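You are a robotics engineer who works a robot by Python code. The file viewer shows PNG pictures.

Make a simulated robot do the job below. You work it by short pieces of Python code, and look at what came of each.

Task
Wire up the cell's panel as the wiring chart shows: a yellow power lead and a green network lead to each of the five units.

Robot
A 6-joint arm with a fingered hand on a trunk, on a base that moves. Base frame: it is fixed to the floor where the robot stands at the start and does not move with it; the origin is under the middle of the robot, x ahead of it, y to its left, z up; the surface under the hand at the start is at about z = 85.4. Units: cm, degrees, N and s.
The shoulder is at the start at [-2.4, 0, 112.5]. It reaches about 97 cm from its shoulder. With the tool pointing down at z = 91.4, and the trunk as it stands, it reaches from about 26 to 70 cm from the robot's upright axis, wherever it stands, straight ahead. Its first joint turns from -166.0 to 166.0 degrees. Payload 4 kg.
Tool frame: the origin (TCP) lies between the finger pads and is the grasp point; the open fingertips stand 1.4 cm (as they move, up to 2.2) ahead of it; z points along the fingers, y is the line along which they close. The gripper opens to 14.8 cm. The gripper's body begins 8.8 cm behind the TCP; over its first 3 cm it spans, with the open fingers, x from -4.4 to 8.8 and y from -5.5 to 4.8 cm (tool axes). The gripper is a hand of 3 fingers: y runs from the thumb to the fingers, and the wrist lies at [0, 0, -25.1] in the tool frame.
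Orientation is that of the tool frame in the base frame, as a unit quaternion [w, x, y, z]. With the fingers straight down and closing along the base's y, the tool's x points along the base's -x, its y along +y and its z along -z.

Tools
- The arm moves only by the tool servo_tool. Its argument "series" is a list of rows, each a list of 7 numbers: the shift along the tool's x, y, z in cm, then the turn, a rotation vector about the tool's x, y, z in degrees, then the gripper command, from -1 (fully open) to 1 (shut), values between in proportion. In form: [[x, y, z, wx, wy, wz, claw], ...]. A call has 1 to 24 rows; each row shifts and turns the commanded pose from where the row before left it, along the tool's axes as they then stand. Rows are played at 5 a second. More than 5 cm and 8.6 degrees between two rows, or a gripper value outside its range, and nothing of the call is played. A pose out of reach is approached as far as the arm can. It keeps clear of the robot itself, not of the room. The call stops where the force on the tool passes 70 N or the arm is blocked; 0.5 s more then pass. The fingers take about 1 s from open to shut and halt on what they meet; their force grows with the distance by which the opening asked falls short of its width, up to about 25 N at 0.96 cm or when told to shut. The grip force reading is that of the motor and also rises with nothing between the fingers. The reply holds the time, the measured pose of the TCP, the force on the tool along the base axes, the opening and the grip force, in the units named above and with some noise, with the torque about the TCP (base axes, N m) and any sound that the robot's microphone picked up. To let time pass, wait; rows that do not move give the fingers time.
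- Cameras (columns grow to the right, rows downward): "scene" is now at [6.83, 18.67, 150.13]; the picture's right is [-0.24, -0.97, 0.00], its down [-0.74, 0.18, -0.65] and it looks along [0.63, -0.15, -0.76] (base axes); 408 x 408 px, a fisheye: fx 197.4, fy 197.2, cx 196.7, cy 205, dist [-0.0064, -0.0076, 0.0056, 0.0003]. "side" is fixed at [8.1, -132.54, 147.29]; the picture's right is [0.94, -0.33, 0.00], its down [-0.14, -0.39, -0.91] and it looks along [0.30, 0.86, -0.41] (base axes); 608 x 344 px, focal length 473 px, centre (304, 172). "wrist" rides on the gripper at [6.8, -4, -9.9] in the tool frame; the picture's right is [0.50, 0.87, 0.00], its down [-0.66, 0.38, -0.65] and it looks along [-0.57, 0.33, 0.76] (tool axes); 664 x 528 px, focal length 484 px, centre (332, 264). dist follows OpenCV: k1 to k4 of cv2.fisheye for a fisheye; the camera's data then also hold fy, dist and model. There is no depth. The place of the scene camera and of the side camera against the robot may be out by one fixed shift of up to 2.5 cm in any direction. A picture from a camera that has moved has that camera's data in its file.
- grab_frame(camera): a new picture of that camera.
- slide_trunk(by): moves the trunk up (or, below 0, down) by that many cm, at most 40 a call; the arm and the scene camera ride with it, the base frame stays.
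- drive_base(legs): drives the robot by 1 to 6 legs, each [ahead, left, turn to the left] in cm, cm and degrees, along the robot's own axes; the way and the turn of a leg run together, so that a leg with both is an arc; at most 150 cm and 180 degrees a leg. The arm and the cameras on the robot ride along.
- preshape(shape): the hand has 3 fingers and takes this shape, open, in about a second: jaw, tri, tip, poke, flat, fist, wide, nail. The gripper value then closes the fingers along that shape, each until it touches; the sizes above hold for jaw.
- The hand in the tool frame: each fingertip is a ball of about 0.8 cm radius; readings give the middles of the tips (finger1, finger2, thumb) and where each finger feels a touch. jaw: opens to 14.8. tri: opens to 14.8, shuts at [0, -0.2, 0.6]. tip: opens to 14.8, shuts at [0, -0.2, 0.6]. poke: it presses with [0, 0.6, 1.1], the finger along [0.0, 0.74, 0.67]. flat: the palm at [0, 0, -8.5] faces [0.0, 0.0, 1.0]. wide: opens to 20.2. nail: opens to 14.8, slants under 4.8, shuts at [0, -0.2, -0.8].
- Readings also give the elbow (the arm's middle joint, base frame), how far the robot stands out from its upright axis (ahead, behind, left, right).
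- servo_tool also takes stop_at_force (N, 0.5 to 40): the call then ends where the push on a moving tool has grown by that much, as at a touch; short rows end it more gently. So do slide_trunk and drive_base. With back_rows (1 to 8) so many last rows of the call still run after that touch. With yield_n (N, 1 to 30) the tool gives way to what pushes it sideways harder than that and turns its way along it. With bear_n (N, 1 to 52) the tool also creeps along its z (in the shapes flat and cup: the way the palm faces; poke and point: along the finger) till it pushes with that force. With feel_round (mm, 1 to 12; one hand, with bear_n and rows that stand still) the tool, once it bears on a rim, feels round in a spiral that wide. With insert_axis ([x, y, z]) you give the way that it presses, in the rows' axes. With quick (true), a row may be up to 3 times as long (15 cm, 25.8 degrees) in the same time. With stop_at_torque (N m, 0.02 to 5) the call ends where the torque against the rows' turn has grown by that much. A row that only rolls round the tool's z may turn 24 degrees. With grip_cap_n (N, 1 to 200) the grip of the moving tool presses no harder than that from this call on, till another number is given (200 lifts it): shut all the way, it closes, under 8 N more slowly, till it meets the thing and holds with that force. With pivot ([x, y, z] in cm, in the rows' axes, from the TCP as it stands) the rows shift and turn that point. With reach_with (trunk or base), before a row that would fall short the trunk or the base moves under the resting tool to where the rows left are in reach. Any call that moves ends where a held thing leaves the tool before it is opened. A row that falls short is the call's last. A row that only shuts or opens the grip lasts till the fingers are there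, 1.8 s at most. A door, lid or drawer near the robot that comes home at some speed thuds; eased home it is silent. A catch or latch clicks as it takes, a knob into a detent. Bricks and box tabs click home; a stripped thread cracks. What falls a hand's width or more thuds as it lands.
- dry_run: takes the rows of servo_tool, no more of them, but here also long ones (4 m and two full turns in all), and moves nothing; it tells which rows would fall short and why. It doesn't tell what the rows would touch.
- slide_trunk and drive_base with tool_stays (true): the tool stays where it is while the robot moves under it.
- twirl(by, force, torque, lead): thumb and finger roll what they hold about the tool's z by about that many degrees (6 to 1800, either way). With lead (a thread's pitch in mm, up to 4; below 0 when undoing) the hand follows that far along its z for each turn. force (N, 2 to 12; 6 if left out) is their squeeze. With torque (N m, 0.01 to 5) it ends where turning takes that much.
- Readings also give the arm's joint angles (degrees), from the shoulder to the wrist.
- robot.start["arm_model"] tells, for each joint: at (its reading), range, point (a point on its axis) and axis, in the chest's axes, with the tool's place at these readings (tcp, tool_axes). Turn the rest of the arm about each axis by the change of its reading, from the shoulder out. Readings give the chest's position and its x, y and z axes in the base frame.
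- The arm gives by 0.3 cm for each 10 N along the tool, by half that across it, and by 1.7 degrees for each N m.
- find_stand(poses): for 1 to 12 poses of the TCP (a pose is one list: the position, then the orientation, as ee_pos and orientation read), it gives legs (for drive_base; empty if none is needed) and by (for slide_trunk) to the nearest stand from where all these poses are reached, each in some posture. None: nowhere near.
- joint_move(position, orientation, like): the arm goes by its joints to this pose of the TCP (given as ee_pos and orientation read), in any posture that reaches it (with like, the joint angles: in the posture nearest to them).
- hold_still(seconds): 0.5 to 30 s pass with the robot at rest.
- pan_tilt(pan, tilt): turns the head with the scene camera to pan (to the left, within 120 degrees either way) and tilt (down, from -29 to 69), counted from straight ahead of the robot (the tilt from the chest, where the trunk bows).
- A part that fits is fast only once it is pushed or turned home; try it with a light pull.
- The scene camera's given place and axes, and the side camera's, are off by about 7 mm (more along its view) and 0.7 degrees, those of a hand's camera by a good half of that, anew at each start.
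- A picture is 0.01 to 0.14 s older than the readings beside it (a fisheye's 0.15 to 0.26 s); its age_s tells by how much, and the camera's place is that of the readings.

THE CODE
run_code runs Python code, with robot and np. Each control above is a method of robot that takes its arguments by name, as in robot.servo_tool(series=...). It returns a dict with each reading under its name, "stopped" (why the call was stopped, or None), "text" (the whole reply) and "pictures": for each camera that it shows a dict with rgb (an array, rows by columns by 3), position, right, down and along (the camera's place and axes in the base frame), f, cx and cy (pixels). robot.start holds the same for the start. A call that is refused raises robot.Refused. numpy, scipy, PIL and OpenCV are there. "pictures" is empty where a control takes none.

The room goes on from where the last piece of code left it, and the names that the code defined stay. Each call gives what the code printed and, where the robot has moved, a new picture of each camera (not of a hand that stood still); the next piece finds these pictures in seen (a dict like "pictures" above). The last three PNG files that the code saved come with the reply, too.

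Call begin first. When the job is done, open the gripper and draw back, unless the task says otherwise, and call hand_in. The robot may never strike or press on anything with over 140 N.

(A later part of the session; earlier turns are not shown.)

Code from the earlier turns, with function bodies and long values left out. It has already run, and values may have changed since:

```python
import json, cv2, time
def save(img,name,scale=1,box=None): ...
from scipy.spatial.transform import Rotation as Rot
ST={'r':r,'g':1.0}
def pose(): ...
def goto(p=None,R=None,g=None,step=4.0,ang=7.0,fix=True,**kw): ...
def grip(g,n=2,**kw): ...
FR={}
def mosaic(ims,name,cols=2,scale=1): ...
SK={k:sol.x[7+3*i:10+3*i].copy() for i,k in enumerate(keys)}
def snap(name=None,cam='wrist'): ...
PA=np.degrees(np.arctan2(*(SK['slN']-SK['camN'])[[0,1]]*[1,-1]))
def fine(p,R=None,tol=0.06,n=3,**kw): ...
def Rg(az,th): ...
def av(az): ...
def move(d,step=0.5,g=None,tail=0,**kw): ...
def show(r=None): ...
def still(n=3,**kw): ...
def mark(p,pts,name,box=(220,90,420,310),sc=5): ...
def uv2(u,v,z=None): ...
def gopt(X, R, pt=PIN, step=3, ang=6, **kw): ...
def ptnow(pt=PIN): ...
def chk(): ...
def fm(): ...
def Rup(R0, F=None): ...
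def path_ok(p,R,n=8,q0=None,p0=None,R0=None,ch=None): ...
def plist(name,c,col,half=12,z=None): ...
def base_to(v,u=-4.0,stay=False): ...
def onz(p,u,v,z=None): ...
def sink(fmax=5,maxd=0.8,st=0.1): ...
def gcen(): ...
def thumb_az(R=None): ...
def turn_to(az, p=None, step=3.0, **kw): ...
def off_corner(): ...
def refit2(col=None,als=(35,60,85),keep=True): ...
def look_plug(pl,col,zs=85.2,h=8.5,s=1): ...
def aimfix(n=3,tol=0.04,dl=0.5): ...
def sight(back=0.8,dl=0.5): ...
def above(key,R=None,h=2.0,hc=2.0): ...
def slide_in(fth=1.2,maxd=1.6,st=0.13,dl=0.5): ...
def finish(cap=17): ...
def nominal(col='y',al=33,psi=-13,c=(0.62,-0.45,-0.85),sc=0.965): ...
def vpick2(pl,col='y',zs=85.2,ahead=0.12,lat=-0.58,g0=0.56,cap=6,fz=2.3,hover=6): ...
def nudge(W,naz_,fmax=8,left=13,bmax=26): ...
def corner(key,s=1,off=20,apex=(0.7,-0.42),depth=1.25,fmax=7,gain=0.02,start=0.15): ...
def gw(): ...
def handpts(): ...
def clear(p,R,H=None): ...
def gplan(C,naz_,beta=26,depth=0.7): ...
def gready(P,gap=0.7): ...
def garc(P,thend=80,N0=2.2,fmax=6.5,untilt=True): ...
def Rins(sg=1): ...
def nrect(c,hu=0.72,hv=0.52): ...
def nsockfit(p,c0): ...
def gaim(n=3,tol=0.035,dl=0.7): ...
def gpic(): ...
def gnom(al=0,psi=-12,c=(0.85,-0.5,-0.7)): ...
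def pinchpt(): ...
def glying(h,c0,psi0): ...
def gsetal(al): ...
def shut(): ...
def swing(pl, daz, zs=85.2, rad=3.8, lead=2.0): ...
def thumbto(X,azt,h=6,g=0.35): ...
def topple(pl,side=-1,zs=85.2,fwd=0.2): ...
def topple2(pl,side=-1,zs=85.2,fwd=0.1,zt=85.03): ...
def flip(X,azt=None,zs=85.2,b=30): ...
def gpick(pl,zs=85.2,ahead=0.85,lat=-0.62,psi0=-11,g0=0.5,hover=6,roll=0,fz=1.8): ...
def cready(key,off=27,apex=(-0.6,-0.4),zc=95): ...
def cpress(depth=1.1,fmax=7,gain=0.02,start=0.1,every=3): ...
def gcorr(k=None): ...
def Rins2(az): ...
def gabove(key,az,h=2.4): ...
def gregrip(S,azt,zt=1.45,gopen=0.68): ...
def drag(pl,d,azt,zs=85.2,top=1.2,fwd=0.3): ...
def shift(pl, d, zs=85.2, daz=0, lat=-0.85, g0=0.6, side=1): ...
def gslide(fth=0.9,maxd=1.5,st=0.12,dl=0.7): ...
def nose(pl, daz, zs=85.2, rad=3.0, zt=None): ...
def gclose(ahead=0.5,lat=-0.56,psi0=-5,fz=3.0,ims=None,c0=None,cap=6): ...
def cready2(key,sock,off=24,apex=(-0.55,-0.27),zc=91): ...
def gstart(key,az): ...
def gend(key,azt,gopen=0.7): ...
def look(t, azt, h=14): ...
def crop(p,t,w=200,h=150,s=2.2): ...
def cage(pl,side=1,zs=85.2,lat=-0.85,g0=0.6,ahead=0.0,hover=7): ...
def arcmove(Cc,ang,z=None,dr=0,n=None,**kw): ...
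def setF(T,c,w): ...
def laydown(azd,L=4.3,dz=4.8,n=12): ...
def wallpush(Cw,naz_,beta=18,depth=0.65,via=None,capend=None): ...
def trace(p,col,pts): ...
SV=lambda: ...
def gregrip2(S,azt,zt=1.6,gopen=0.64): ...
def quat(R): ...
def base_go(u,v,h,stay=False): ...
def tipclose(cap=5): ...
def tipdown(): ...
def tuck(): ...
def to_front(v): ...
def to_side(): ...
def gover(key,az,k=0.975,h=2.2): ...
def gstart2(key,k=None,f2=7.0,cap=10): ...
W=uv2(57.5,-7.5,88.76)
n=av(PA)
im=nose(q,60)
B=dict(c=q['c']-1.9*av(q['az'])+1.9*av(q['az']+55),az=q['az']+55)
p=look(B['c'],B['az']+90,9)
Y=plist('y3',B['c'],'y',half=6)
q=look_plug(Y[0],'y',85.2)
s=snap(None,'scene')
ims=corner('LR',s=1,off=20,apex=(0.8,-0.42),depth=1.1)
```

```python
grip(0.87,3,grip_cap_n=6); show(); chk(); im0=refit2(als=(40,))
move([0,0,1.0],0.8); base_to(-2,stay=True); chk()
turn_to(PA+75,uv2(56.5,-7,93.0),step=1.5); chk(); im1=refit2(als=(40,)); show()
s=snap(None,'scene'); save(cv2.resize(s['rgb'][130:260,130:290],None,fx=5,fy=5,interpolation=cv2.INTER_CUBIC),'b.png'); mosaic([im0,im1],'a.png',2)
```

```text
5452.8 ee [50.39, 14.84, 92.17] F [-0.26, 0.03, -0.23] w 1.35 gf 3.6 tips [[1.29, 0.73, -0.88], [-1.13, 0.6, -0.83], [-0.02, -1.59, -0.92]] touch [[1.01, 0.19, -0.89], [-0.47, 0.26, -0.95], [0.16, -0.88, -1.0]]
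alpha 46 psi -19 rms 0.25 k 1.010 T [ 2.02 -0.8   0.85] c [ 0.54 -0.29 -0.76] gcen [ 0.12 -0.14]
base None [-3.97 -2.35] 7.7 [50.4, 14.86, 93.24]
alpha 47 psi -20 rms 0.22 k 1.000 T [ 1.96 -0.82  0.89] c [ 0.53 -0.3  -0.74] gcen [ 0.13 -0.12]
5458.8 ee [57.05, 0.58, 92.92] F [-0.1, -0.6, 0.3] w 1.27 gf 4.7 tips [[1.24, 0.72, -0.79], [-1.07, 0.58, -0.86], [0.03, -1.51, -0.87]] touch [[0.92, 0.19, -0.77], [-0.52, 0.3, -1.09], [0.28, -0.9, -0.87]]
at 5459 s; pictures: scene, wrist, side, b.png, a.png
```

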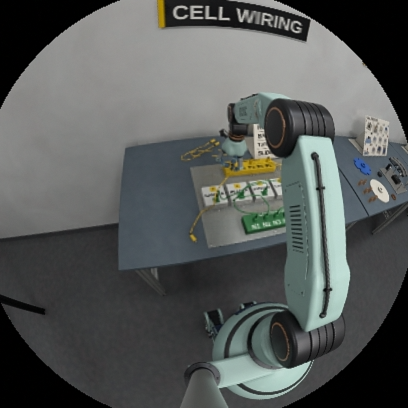

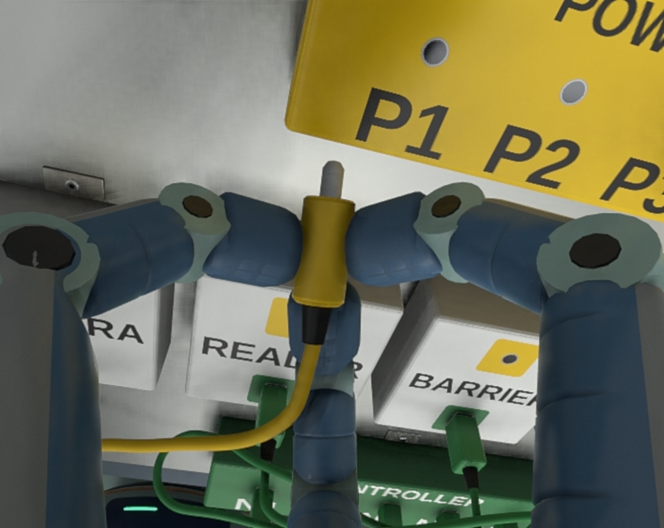

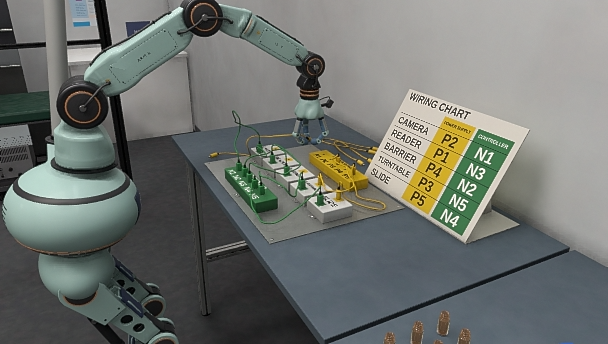

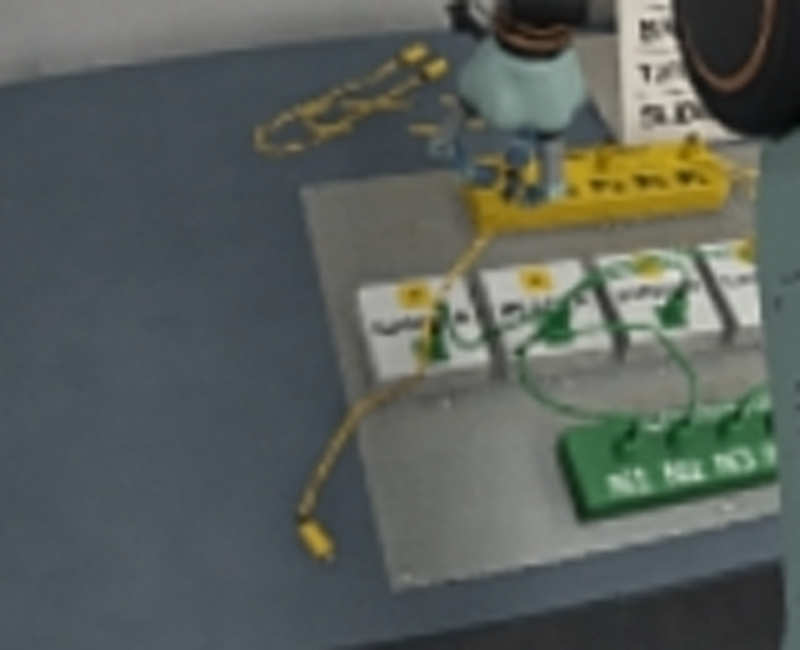

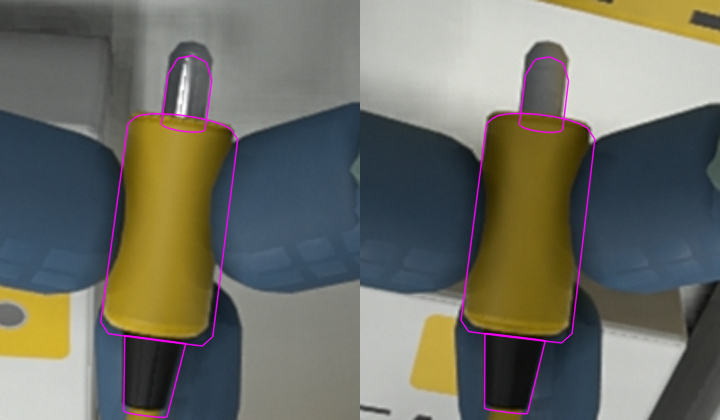

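```python
ims=nudge(W,PA,left=13,fmax=5.5); mosaic(ims,'a.png',2); show()
```

```text
b 13 psi -27 h 0.55 pin below top 0.80 off 1.14
0.38:-0.0,0.2; 0.44:-1.1,0.4; 0.57:-0.9,0.3; 0.76:-1.6,0.4; 0.98:-2.0,1.0; 1.08:-3.4,1.7; 1.18:-4.8,3.0
5470.6 ee [56.56, 0.31, 89.32] F [-4.66, -0.16, 2.56] w 1.18 gf 5.2 tips [[1.03, 0.82, -0.9], [-0.78, 0.38, -1.01], [-0.01, -1.48, -0.82]] touch [[0.66, 0.18, -0.49], None, [0.35, -0.94, -0.4]]
alpha 53 psi -22 rms 0.21 k 0.940 T [ 1.93 -0.94  0.67] c [ 0.76 -0.46 -0.99] gcen [ 0.34 -0.22]
5472.1 ee [55.45, 0.19, 89.32] F [-0.52, 0.26, -0.16] w 1.15 gf 4.1 tips [[1.23, 0.68, -0.8], [-0.78, 0.38, -1.01], [0.01, -1.45, -0.92]] touch [[0.89, 0.22, -0.82], [-0.23, 0.07, -1.46], [0.44, -0.86, -0.59]]
at 5472 s; pictures: scene, wrist, side, a.png
```

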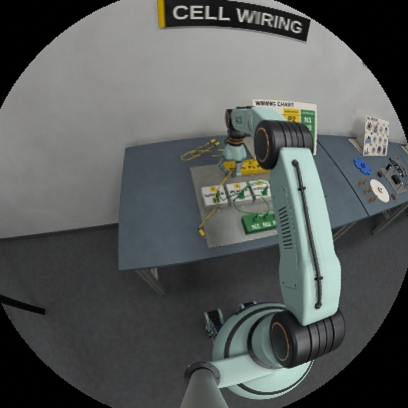

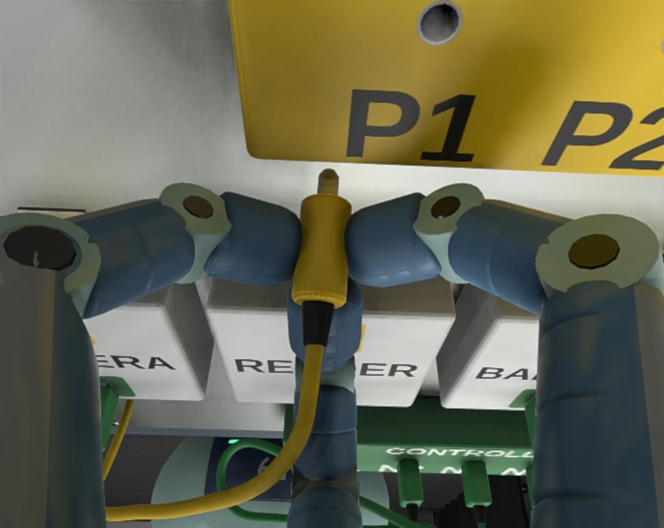

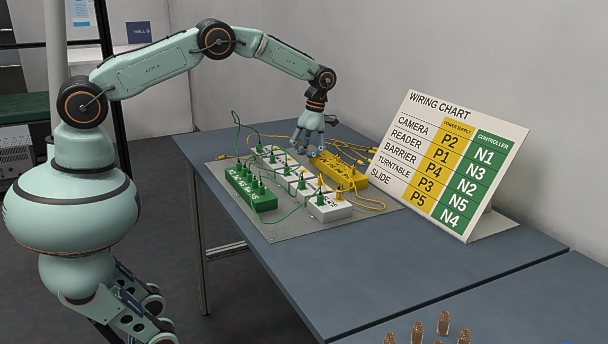

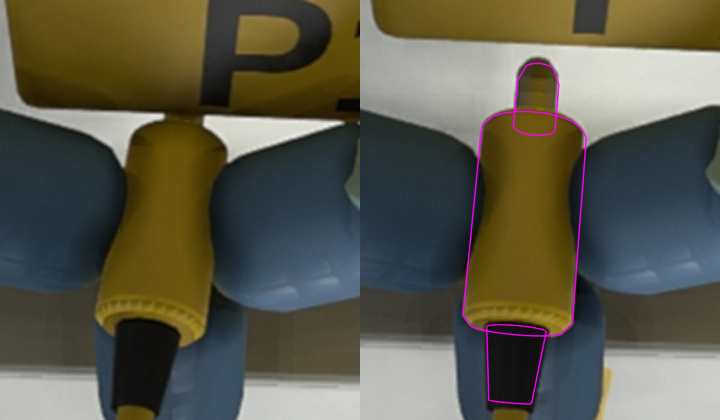

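```python
def tipstate():
    T=np.array(ST['r']['fingertips'])[:,:2]; return np.linalg.norm(T[0]-T[2]),np.linalg.norm(T[1]),gcen()[0]@[0.87,-0.5]
def nprep(W,naz_,b=13,psi=-27,gap=0.55,deep=0.8):
    n=av(naz_); T=ST['T']
    R=Rot.from_rotvec(np.cross([0,0,1.],n)*np.radians(b)).as_matrix()@Rg(naz_+psi+90,0)
    tips=np.array(ST['r']['fingertips']); kn=[np.array([3.6*np.cos(t),3.6*np.sin(t),-1.7]) for t in np.radians([30,150,270])]
    low=max([-(R@t)[2]+0.8 for t in tips]+[-(R@t)[2]+1.15 for t in kn]); dT=-(R@T)[2]; h=max(low+0.15,dT-deep)
    print('h %.2f pin below top %.2f'%(h,dT-h))
    lat=np.cross([0,0,1.],n); P=W-n*((R@T)@n+gap)-lat*((R@T)@lat)+[0,0,h]
    if np.linalg.norm(pose()[0]-P)>4 or np.degrees(Rot.from_matrix(pose()[1].T@R).magnitude())>50:
        turn_to(naz_+psi+90,P-n*0.3+[0,0,3.2],step=2); goto(P-n*0.2+[0,0,1.6],R,step=1)
    else: goto(P-n*0.2+[0,0,0.5],R,step=0.5,ang=5)
    r=fine(P,R,step=0.4,stop_at_force=2); chk(); ST['f0']=still(4); ST['n']=n; ST['b']=b; ST['P0']=pose()[0]; print('f0',ST['f0'])
def npush(k,st=0.12,slope=0.5,fmax=6,gmax=0.55):
    n=ST['n']; f=fm()-ST['f0']
    for j in range(k):
        dz=(st*slope+np.clip(f[2]*0.04,-0.04,0.08)) if -f@n>0.7 else 0
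        move(n*st+[0,0,dz],0.3,tail=3); f=fm()-ST['f0']; d=pose()[0]-ST['P0']; ts=tipstate()
        print('s %.2f z %.2f fn %.1f fz %.1f  d %.2f r2 %.2f gc %.2f gf %.1f'%(d@n,d[2],f@n,f[2],*ts,ST['r']['gripper_force']),ST['r'].get('touch'))
        if -f@n>fmax or ts[2]>gmax or not ST['r'].get('touch'): break
    return mark(snap(),[],None,(240,140,420,350),2)
nprep(W,PA,b=13,psi=-25); im=npush(8); save(im,'a.png')
```

```text
h 0.36 pin below top 0.78
f0 [-0.11  0.31 -0.16]
s -0.03 z 0.15 fn -0.0 fz 0.2  d 2.48 r2 0.95 gc 0.35 gf 4.3 [[0.88, 0.06, -0.76], None, [0.3, -0.97, -0.64]]
s 0.21 z 0.14 fn 0.0 fz 0.1  d 2.48 r2 0.95 gc 0.35 gf 4.0 [[0.85, 0.07, -0.78], None, [0.31, -1.0, -0.67]]
s 0.29 z 0.06 fn -0.1 fz -0.1  d 2.48 r2 0.95 gc 0.35 gf 3.9 [[0.88, 0.09, -0.81], None, [0.32, -1.0, -0.68]]
s 0.39 z 0.15 fn -0.1 fz -0.0  d 2.48 r2 0.95 gc 0.35 gf 4.5 [[0.87, 0.08, -0.76], None, [0.25, -1.03, -0.64]]
s 0.52 z 0.02 fn -0.5 fz 0.2  d 2.48 r2 0.95 gc 0.35 gf 3.9 [[0.87, 0.14, -0.83], None, [0.25, -0.99, -0.7]]
s 0.65 z 0.06 fn -0.8 fz 0.3  d 2.45 r2 1.01 gc 0.29 gf 3.0 [[0.93, 0.15, -0.85], None, [0.33, -0.94, -0.63]]
s 0.60 z 0.16 fn -1.1 fz -0.0  d 2.43 r2 1.01 gc 0.29 gf 3.3 [[0.87, 0.23, -0.68], None, [0.46, -0.93, -0.53]]
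s 0.80 z 0.22 fn -2.4 fz -0.3  d 2.54 r2 0.91 gc 0.39 gf 4.8 [[0.92, 0.21, -0.34], None, [0.39, -0.95, -0.36]]
at 5484 s; pictures: scene, wrist, side, a.png
```

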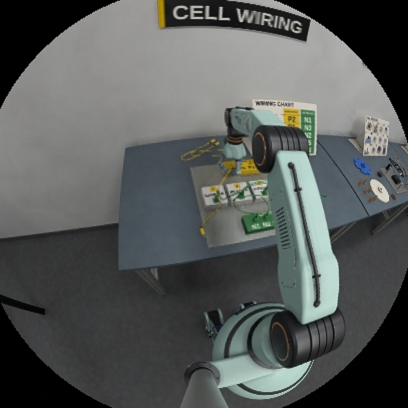

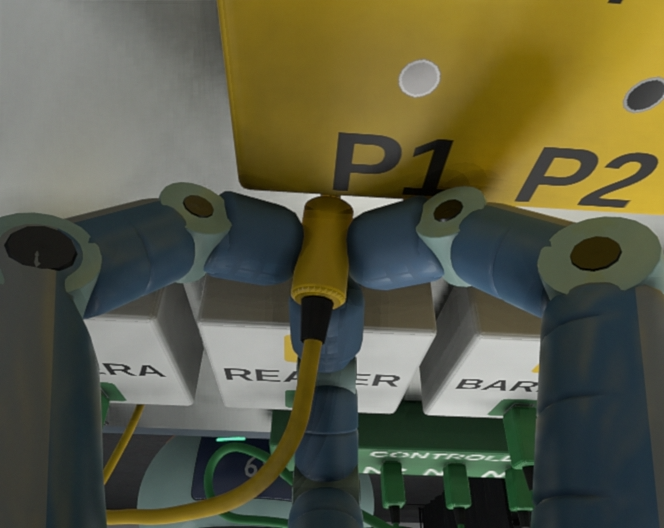

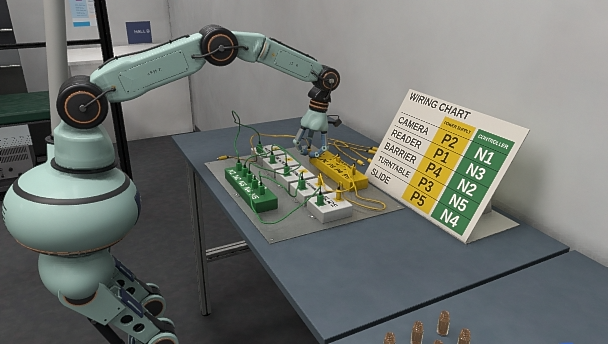

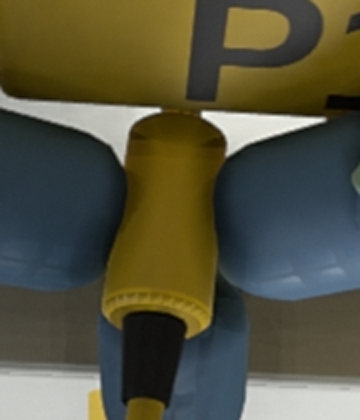

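```python
im=npush(4,fmax=6.5,gmax=0.6); save(im,'a.png')
```

```text
s 1.01 z 0.32 fn -2.8 fz 0.0  d 2.54 r2 0.85 gc 0.44 gf 4.1 [[0.79, 0.13, -0.32], None, [0.43, -1.04, -0.41]]
s 1.20 z 0.43 fn -1.9 fz 0.3  d 2.54 r2 0.85 gc 0.45 gf 5.0 [[0.91, 0.29, -0.12], None, [0.34, -1.05, -0.29]]
s 1.32 z 0.45 fn -1.5 fz 0.2  d 2.47 r2 0.85 gc 0.43 gf 4.9 [[0.85, 0.22, -0.51], None, [0.34, -1.0, -0.59]]
s 1.43 z 0.49 fn -1.2 fz 0.5  d 2.37 r2 0.85 gc 0.39 gf 4.6 [[0.85, 0.2, -0.73], None, [0.27, -1.04, -0.79]]
at 5488 s; pictures: scene, wrist, side, a.png
```

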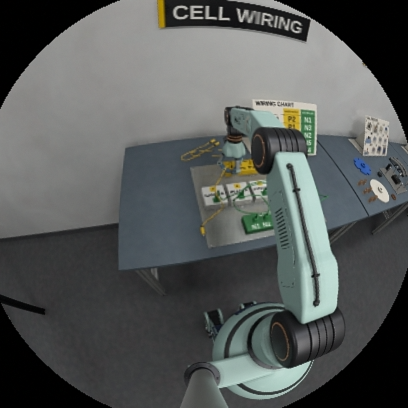

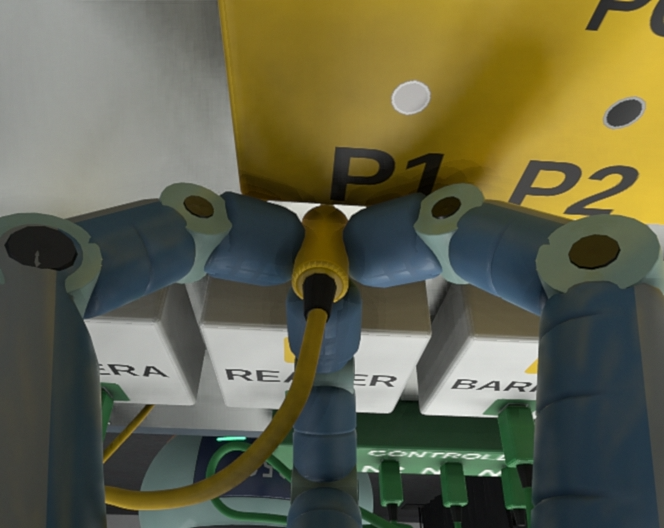

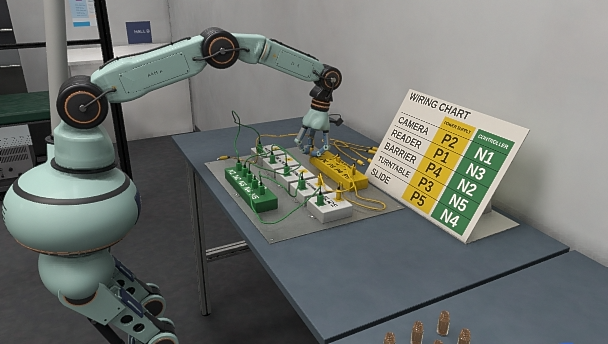

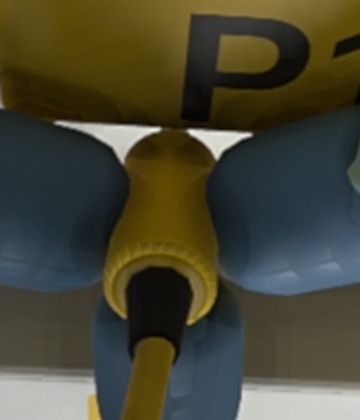

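```python
move(-n*1.2,0.2,tail=2); show(); chk(); ims=[refit2(als=(70,85))]; print(tipstate()); mosaic(ims,'a.png',2)
```

```text
5489.9 ee [55.91, -0.1, 89.3] F [-0.31, -0.14, 0.24] w 1.12 gf 4.4 tips [[1.21, 0.71, -0.77], [-0.72, 0.4, -1.12], [-0.03, -1.51, -0.83]] touch [[0.9, 0.13, -0.6], None, [0.32, -1.05, -0.71]]
alpha 85 psi 12 rms 0.29 k 0.956 T [ 0.67 -0.29  1.53] c [ 0.49 -0.33 -0.59] gcen [ 0.38 -0.28]
(np.float64(2.542833065696606), np.float64(0.82365041127896), np.float64(0.47138734936669924))
at 5490 s; pictures: scene, wrist, side, a.png
```

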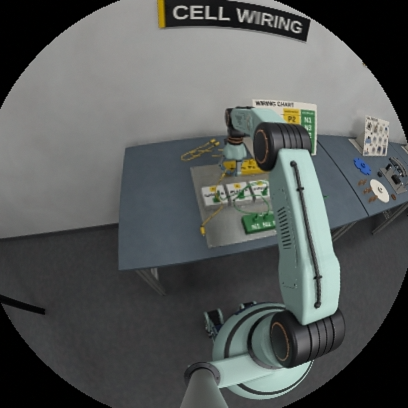

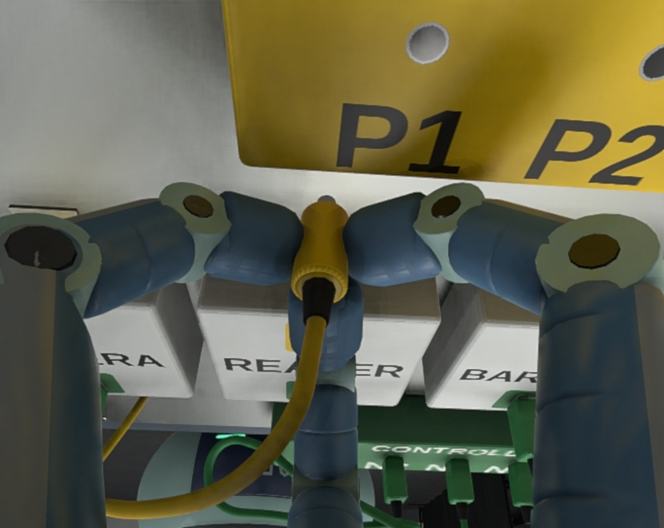

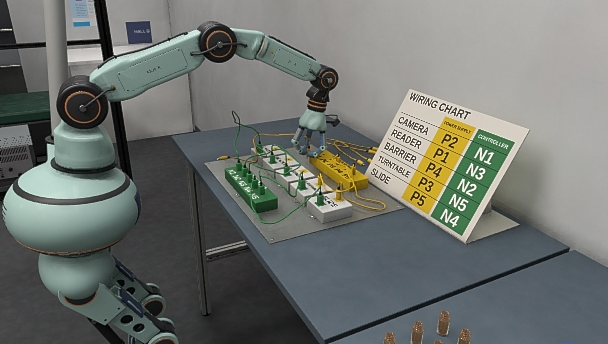

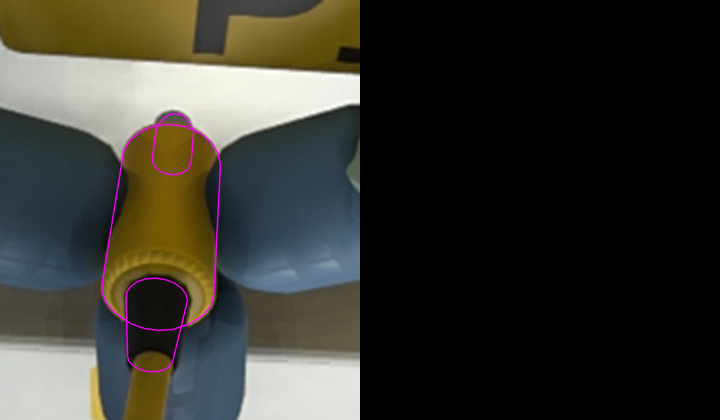

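```python
move([0,0,4.0],0.6); chk()
p0,R0=pose(); goto(p0+[0,0,1.5],Rg(PA+50,0),step=0.6,ang=4); chk()
goto(uv2(53.5,-13,96),Rg(PA+25,0),step=0.8,ang=5,stop_at_force=2); chk()
goto(uv2(50.2,-17.9,96),Rg(PA+6,0),step=0.8,ang=5,stop_at_force=2); chk(); show()
ims=[refit2(als=(70,85))]; print(tipstate()); mosaic(ims,'a.png',2)
s=snap(None,'scene'); save(cv2.resize(s['rgb'][130:260,130:290],None,fx=5,fy=5,interpolation=cv2.INTER_CUBIC),'b.png')
```

```text
goto err 0.40723858724326684 0.2577036723841793
5499.1 ee [52.06, -11.2, 95.9] F [-0.1, -0.5, 0.8] w 1.11 gf 3.9 tips [[1.21, 0.71, -0.77], [-0.72, 0.4, -1.12], [-0.03, -1.51, -0.83]] touch [[0.86, 0.13, -0.6], None, [0.36, -1.0, -0.68]]
alpha 73 psi -24 rms 0.27 k 0.956 T [ 1.03 -0.59  1.52] c [ 0.45 -0.33 -0.51] gcen [ 0.38 -0.28]
(np.float64(2.542833065696606), np.float64(0.82365041127896), np.float64(0.47138734936669924))
at 5499 s; pictures: scene, wrist, side, a.png, b.png
```

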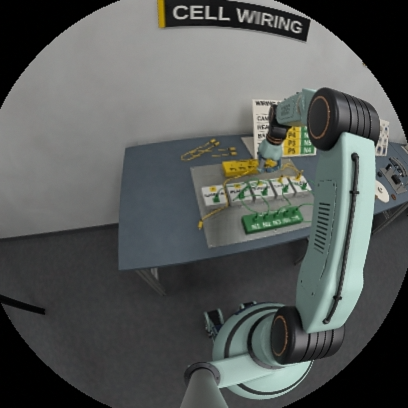

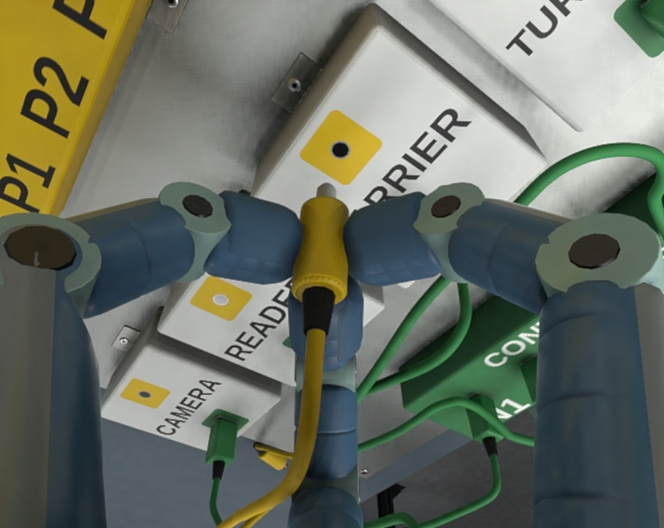

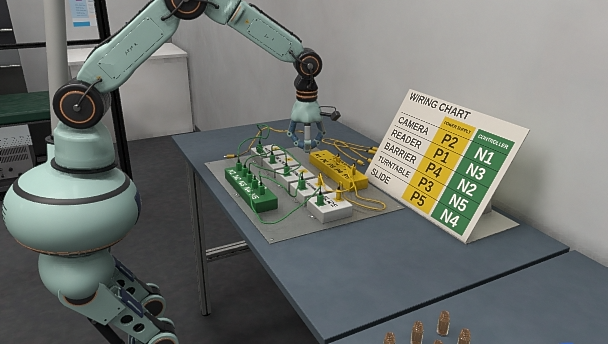

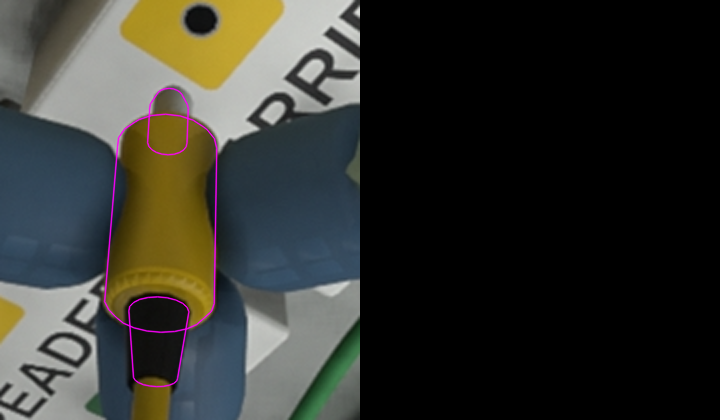

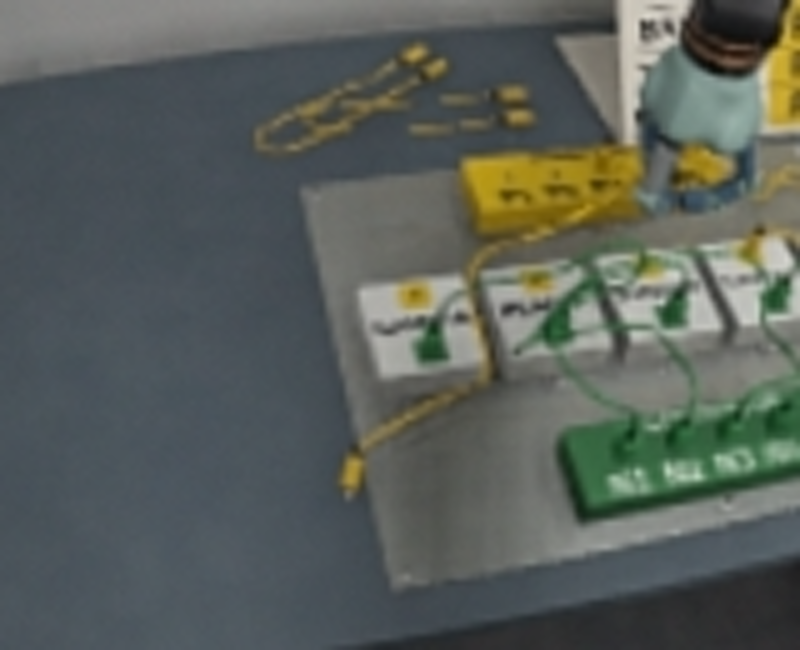

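```python
R=Rup(Rg(PA+6,0)); P=SK['baP']-R@ST['T']; print(clear(P,R),path_ok(P+[0,0,1],R)[0])
ims=[above('baP',Rg(PA+6,0))]; ims.append(refit2(als=(70,))); mosaic(ims,'a.png',2); show()
```

```text
(np.float64(1.4944292847497251), 'ba0') 17.23919046432755
socket off [-0.16  0.15 -0.  ]
alpha 68 psi -26 rms 0.27 k 0.952 T [ 1.17 -0.66  1.49] c [ 0.44 -0.31 -0.47] gcen [ 0.35 -0.26]
5503.6 ee [50.55, -10.82, 92.65] F [-0.55, 0.2, -0.15] w 1.15 gf 5.0 tips [[1.21, 0.71, -0.77], [-0.78, 0.39, -1.06], [-0.03, -1.51, -0.83]] touch [[0.9, 0.09, -0.7], None, [0.28, -0.95, -0.72]]
at 5504 s; pictures: scene, wrist, side, a.png
```

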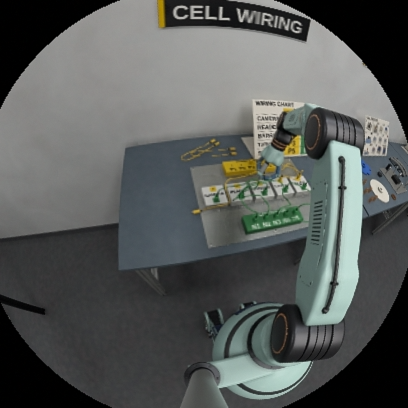

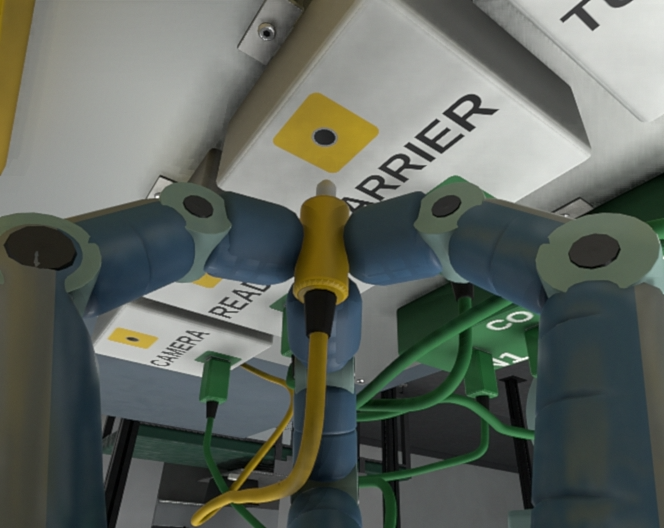

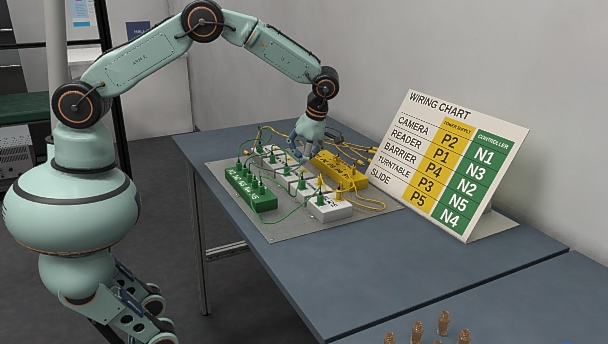

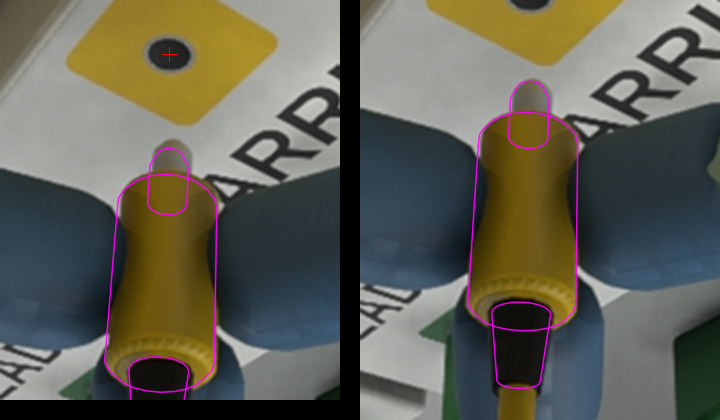

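```python
sight(); im0=refit2(als=(70,)); im=aimfix(); mosaic([im0,im],'a.png',2); show()
```

```text
alpha 66 psi -26 rms 0.26 k 0.956 T [ 1.23 -0.69  1.44] c [ 0.45 -0.32 -0.51] gcen [ 0.39 -0.29]
aim err [0.23 0.01] fit 0.23
aim err [ 0.04 -0.04] fit 0.19
aim err [-0.05  0.07] fit 0.19
aim err [ 0.04 -0.04] fit 0.21
5508.8 ee [50.77, -10.91, 91.65] F [0.3, 0.1, -0.2] w 1.13 gf 5.0 tips [[1.21, 0.71, -0.77], [-0.69, 0.41, -1.06], [-0.03, -1.51, -0.83]] touch [[0.93, 0.08, -0.6], None, [0.22, -1.03, -0.67]]
at 5509 s; pictures: scene, wrist, side, a.png
```

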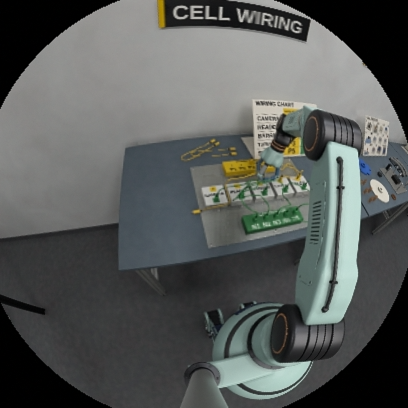

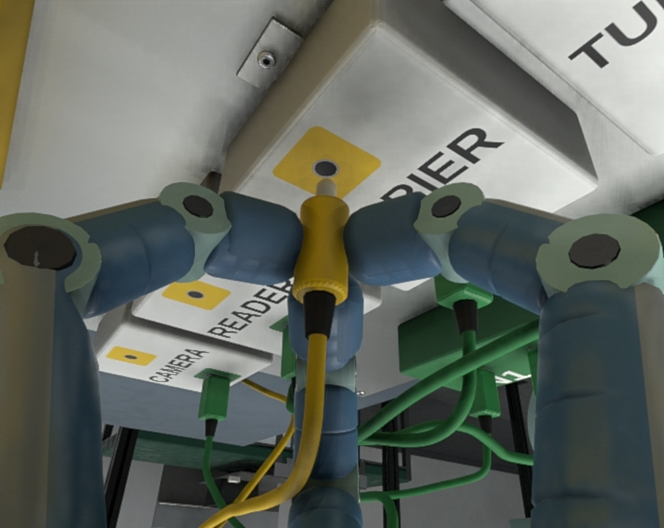

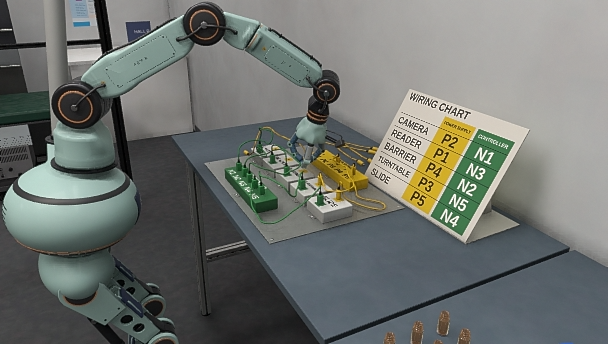

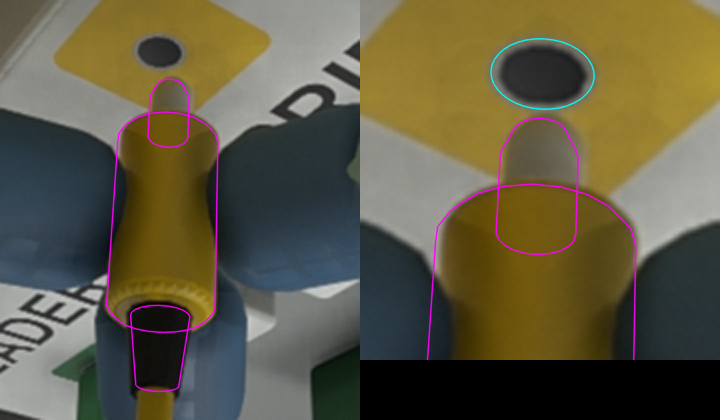

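```python
ims=[slide_in()]; ims.append(sink(4)); mosaic(ims,'a.png',2); print(tipstate())
```

```text
0.23 [ 0.1 -0.1  0.1]; 0.20 [-0.   0.   0.1]; 0.17 [-0.   0.2  0.3]; -0.01 [-0.   0.3  0.6]; 0.05 [0.5 0.1 0.8]; -0.15 [0.8 0.6 1.4]
-0.20 [0.3 0.5 2.2]; -0.19 [0.3 0.6 3.3]; -0.25 [0.  0.9 3.5]; -0.38 [-0.4  0.6  3.7]; -0.62 [-0.2  1.   4. ]
5520.9 ee [50.53, -10.3, 89.93] F [-0.29, 1.02, 3.61] w 1.05 gf 1.8 tips [[1.05, 0.87, -0.83], [-0.84, 0.5, -0.88], [0.0, -1.4, -0.81]] touch [[0.74, 0.29, -0.59], None, [0.34, -0.95, -0.58]]
(np.float64(2.5010797668207227), np.float64(0.9775479527879949), np.float64(0.3058664923881285))
at 5521 s; pictures: scene, wrist, side, a.png
```

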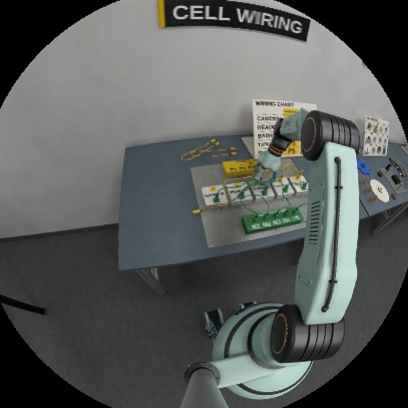

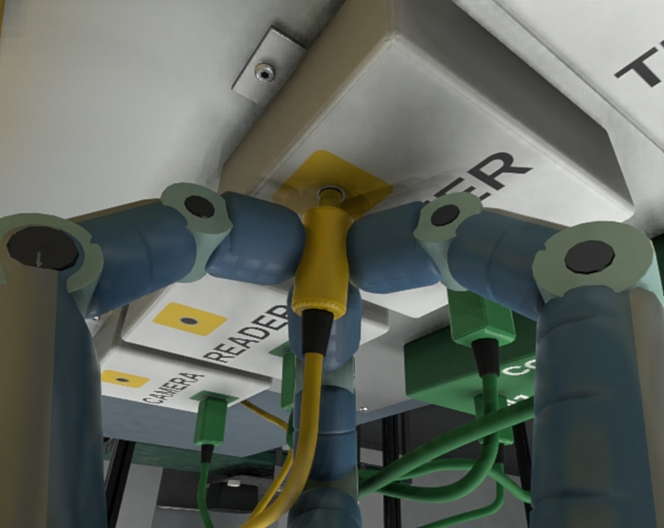

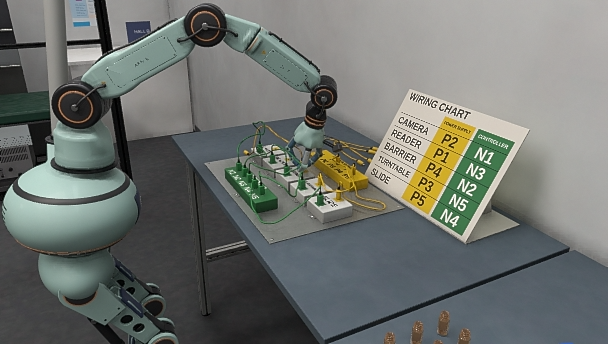

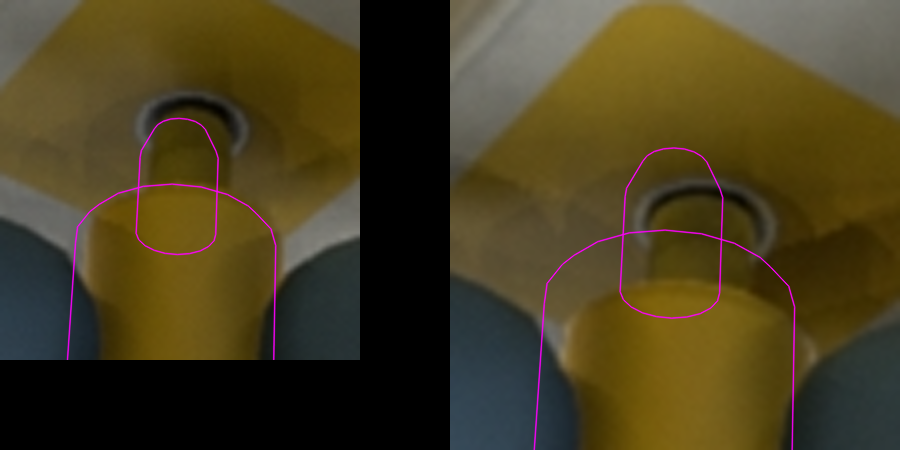

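```python
def recentre(gopen=0.79,zt=None,S=None):
    S=np.array(ST['c'] if S is None else S,float); S[2]=88.76; ST['S']=S; Rv=Rg(thumb_az(),0); pt=np.array([0,0,-0.85])
    f=fm()[2]; move([0,0,min(0.2,f*0.03)],0.2,tail=1)
    grip(gopen,2); z=pose()[0][2] if zt is None else 88.76+zt
    gopt(np.r_[S[:2],z+0.85],Rv,pt,step=0.15,ang=3); im=mark(snap(),[(S,(255,0,0))],None,(250,160,410,350),2)
    grip(0.93,4,grip_cap_n=6); show(); c,r=gcen(); print('centre',c,r)
    return [im,mark(snap(),[(S,(255,0,0))],None,(250,160,410,350),2)]
print(ptnow(ST['T']),ST['c'])
ims=recentre(zt=1.5); mosaic(ims,'a.png',2)
```

```text
[ 51.19 -10.93  88.14] [ 50.9  -11.2   88.76]
5525.5 ee [50.74, -11.12, 90.28] F [0.03, 0.53, 0.03] w 0.93 gf 4.3 tips [[0.98, 0.58, -0.8], [-1.08, 0.76, -0.79], [0.08, -1.36, -0.81]] touch [[0.53, 0.27, -0.8], [-0.55, 0.35, -0.92], [-0.1, -0.71, -0.49]]
centre [-0.12 -0.09] 1.284985134785868
at 5526 s; pictures: scene, wrist, side, a.png
```

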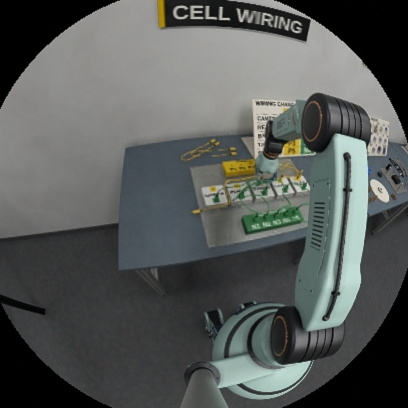

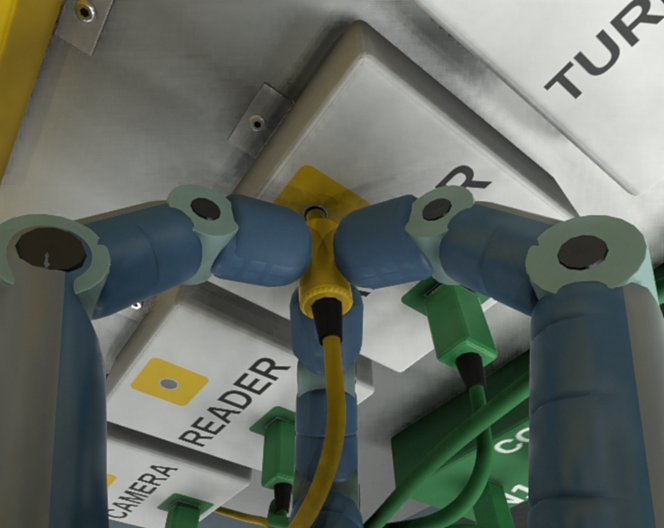

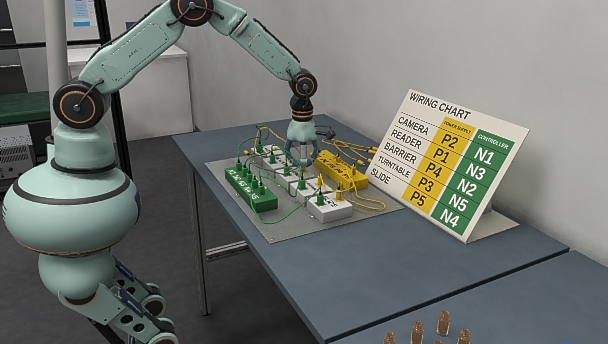

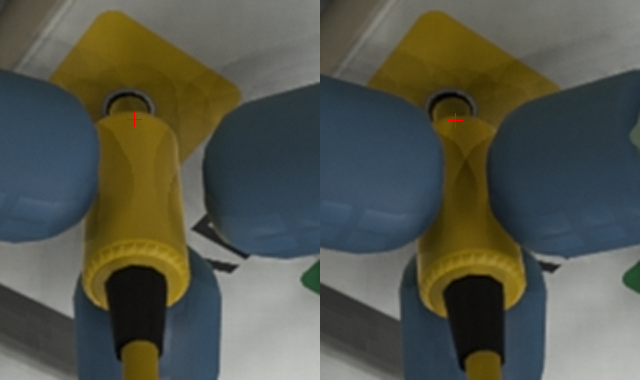

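```python
p=snap(); S=np.ravel(onz(p,(315.5,212.5),88.76)); p0,R0=pose(); print(S,p0,R0.T@(S-p0),gcen())
c=gcen()[0]; d=S-(p0+R0@np.r_[c,0]); d[2]=0
move(d*0.9,0.12,tail=3); show(); print(gcen()); p=snap()
save(mark(p,[(pose()[0]*[1,1,0]+[0,0,88.76],(255,0,0))],None,(250,160,410,350),3),'a.png')
```

```text
[ 51.11 -11.35  88.76] [ 50.74 -11.12  90.28] [ 0.31 -0.3   1.52] (array([-0.12, -0.09]), np.float64(1.284985134785868))
5527.0 ee [51.06, -11.49, 90.47] F [-1.47, 3.11, 0.97] w 0.91 gf 6.1 tips [[1.04, 0.52, -0.75], [-1.12, 0.55, -0.85], [0.08, -1.36, -0.81]] touch [[0.53, 0.25, -0.97], [-0.7, 0.31, -0.59], [-0.01, -0.73, -0.8]]
(array([-0.05, -0.11]), np.float64(1.2575788288304548))
at 5527 s; pictures: scene, wrist, side, a.png
```

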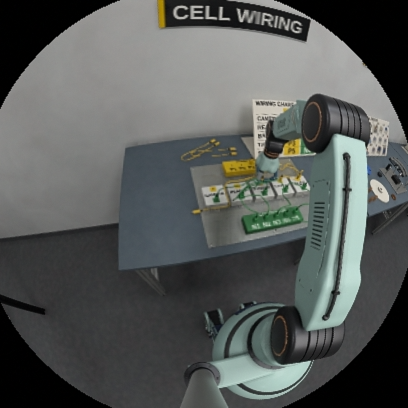

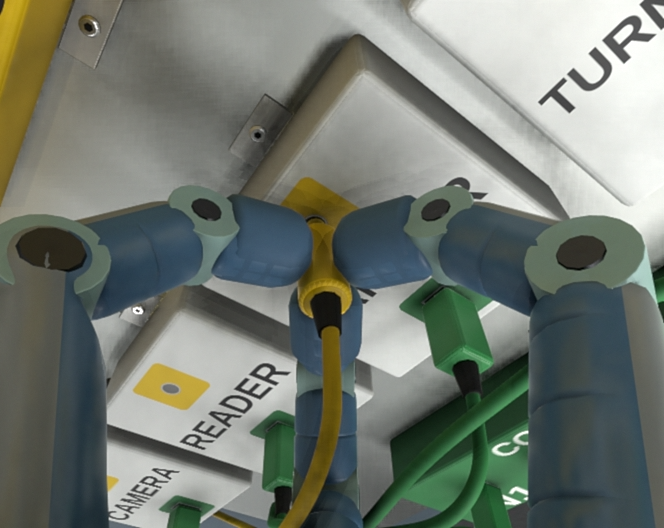

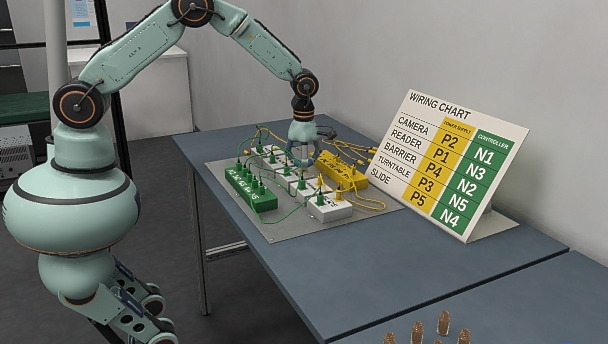

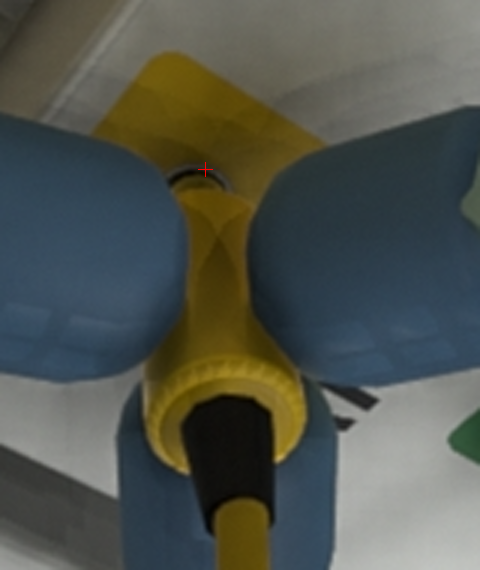

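```python
S=np.array([50.98,-11.3,88.76])
grip(0.82,2); fine(np.r_[S[:2],88.76+1.55]-pose()[1]@[0,-0.07,0],step=0.15); grip(0.93,4,grip_cap_n=6); show(); print(gcen())
ims=[mark(snap(),[(S,(255,0,0))],None,(250,160,410,350),2)]
if np.linalg.norm(fm()[:2])<1.6:
    h,im=finish(); ims.append(im); print(h)
mosaic(ims,'a.png',2)
```

```text
5532.2 ee [50.97, -11.31, 90.2] F [-0.43, 0.65, -0.04] w 1.12 gf 4.6 tips [[0.92, 0.66, -0.99], [-1.04, 0.59, -0.79], [0.04, -1.28, -0.92]] touch [[0.38, 0.27, -0.98], [-0.66, 0.33, -0.77], [-0.11, -0.7, -0.83]]
(array([-0.03, -0.08]), np.float64(1.2059166923819833))
1.39 [1.1 0.9 1.9] d0.0; 1.33 [1.  0.4 3.2] d0.0; 1.16 [0.3 0.5 4.9] d0.0; 1.15 [0.3 0.4 5.4] d0.0; 1.11 [0.  0.4 7.2] d0.0; 0.99 [0.4 0.5 8.5] d0.0; 0.90 [ 0.1  2.4 10.7] d0.1; 0.86 [ 1.   1.  11.5] d0.1; 0.59 [ 0.2 -1.8  9.3] d0.1['heard: snap']; 0.47 [ 0.  -2.6  9.9] d0.1; 0.46 [ 0.3 -0.2 11.1] d0.1; 0.35 [ 0.1  0.4 15.4] d0.1
5545.1 ee [50.96, -11.22, 89.11] F [0.1, 0.44, 15.4] w 1.02 gf 17.4 tips [[0.81, 0.52, -1.04], [-0.96, 0.7, -0.9], [-0.02, -1.34, -0.87]] touch [[0.39, 0.35, -0.6], [-0.73, 0.34, -0.39], [-0.1, -0.78, -0.62]]
True
at 5545 s; pictures: scene, wrist, side, a.png
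```

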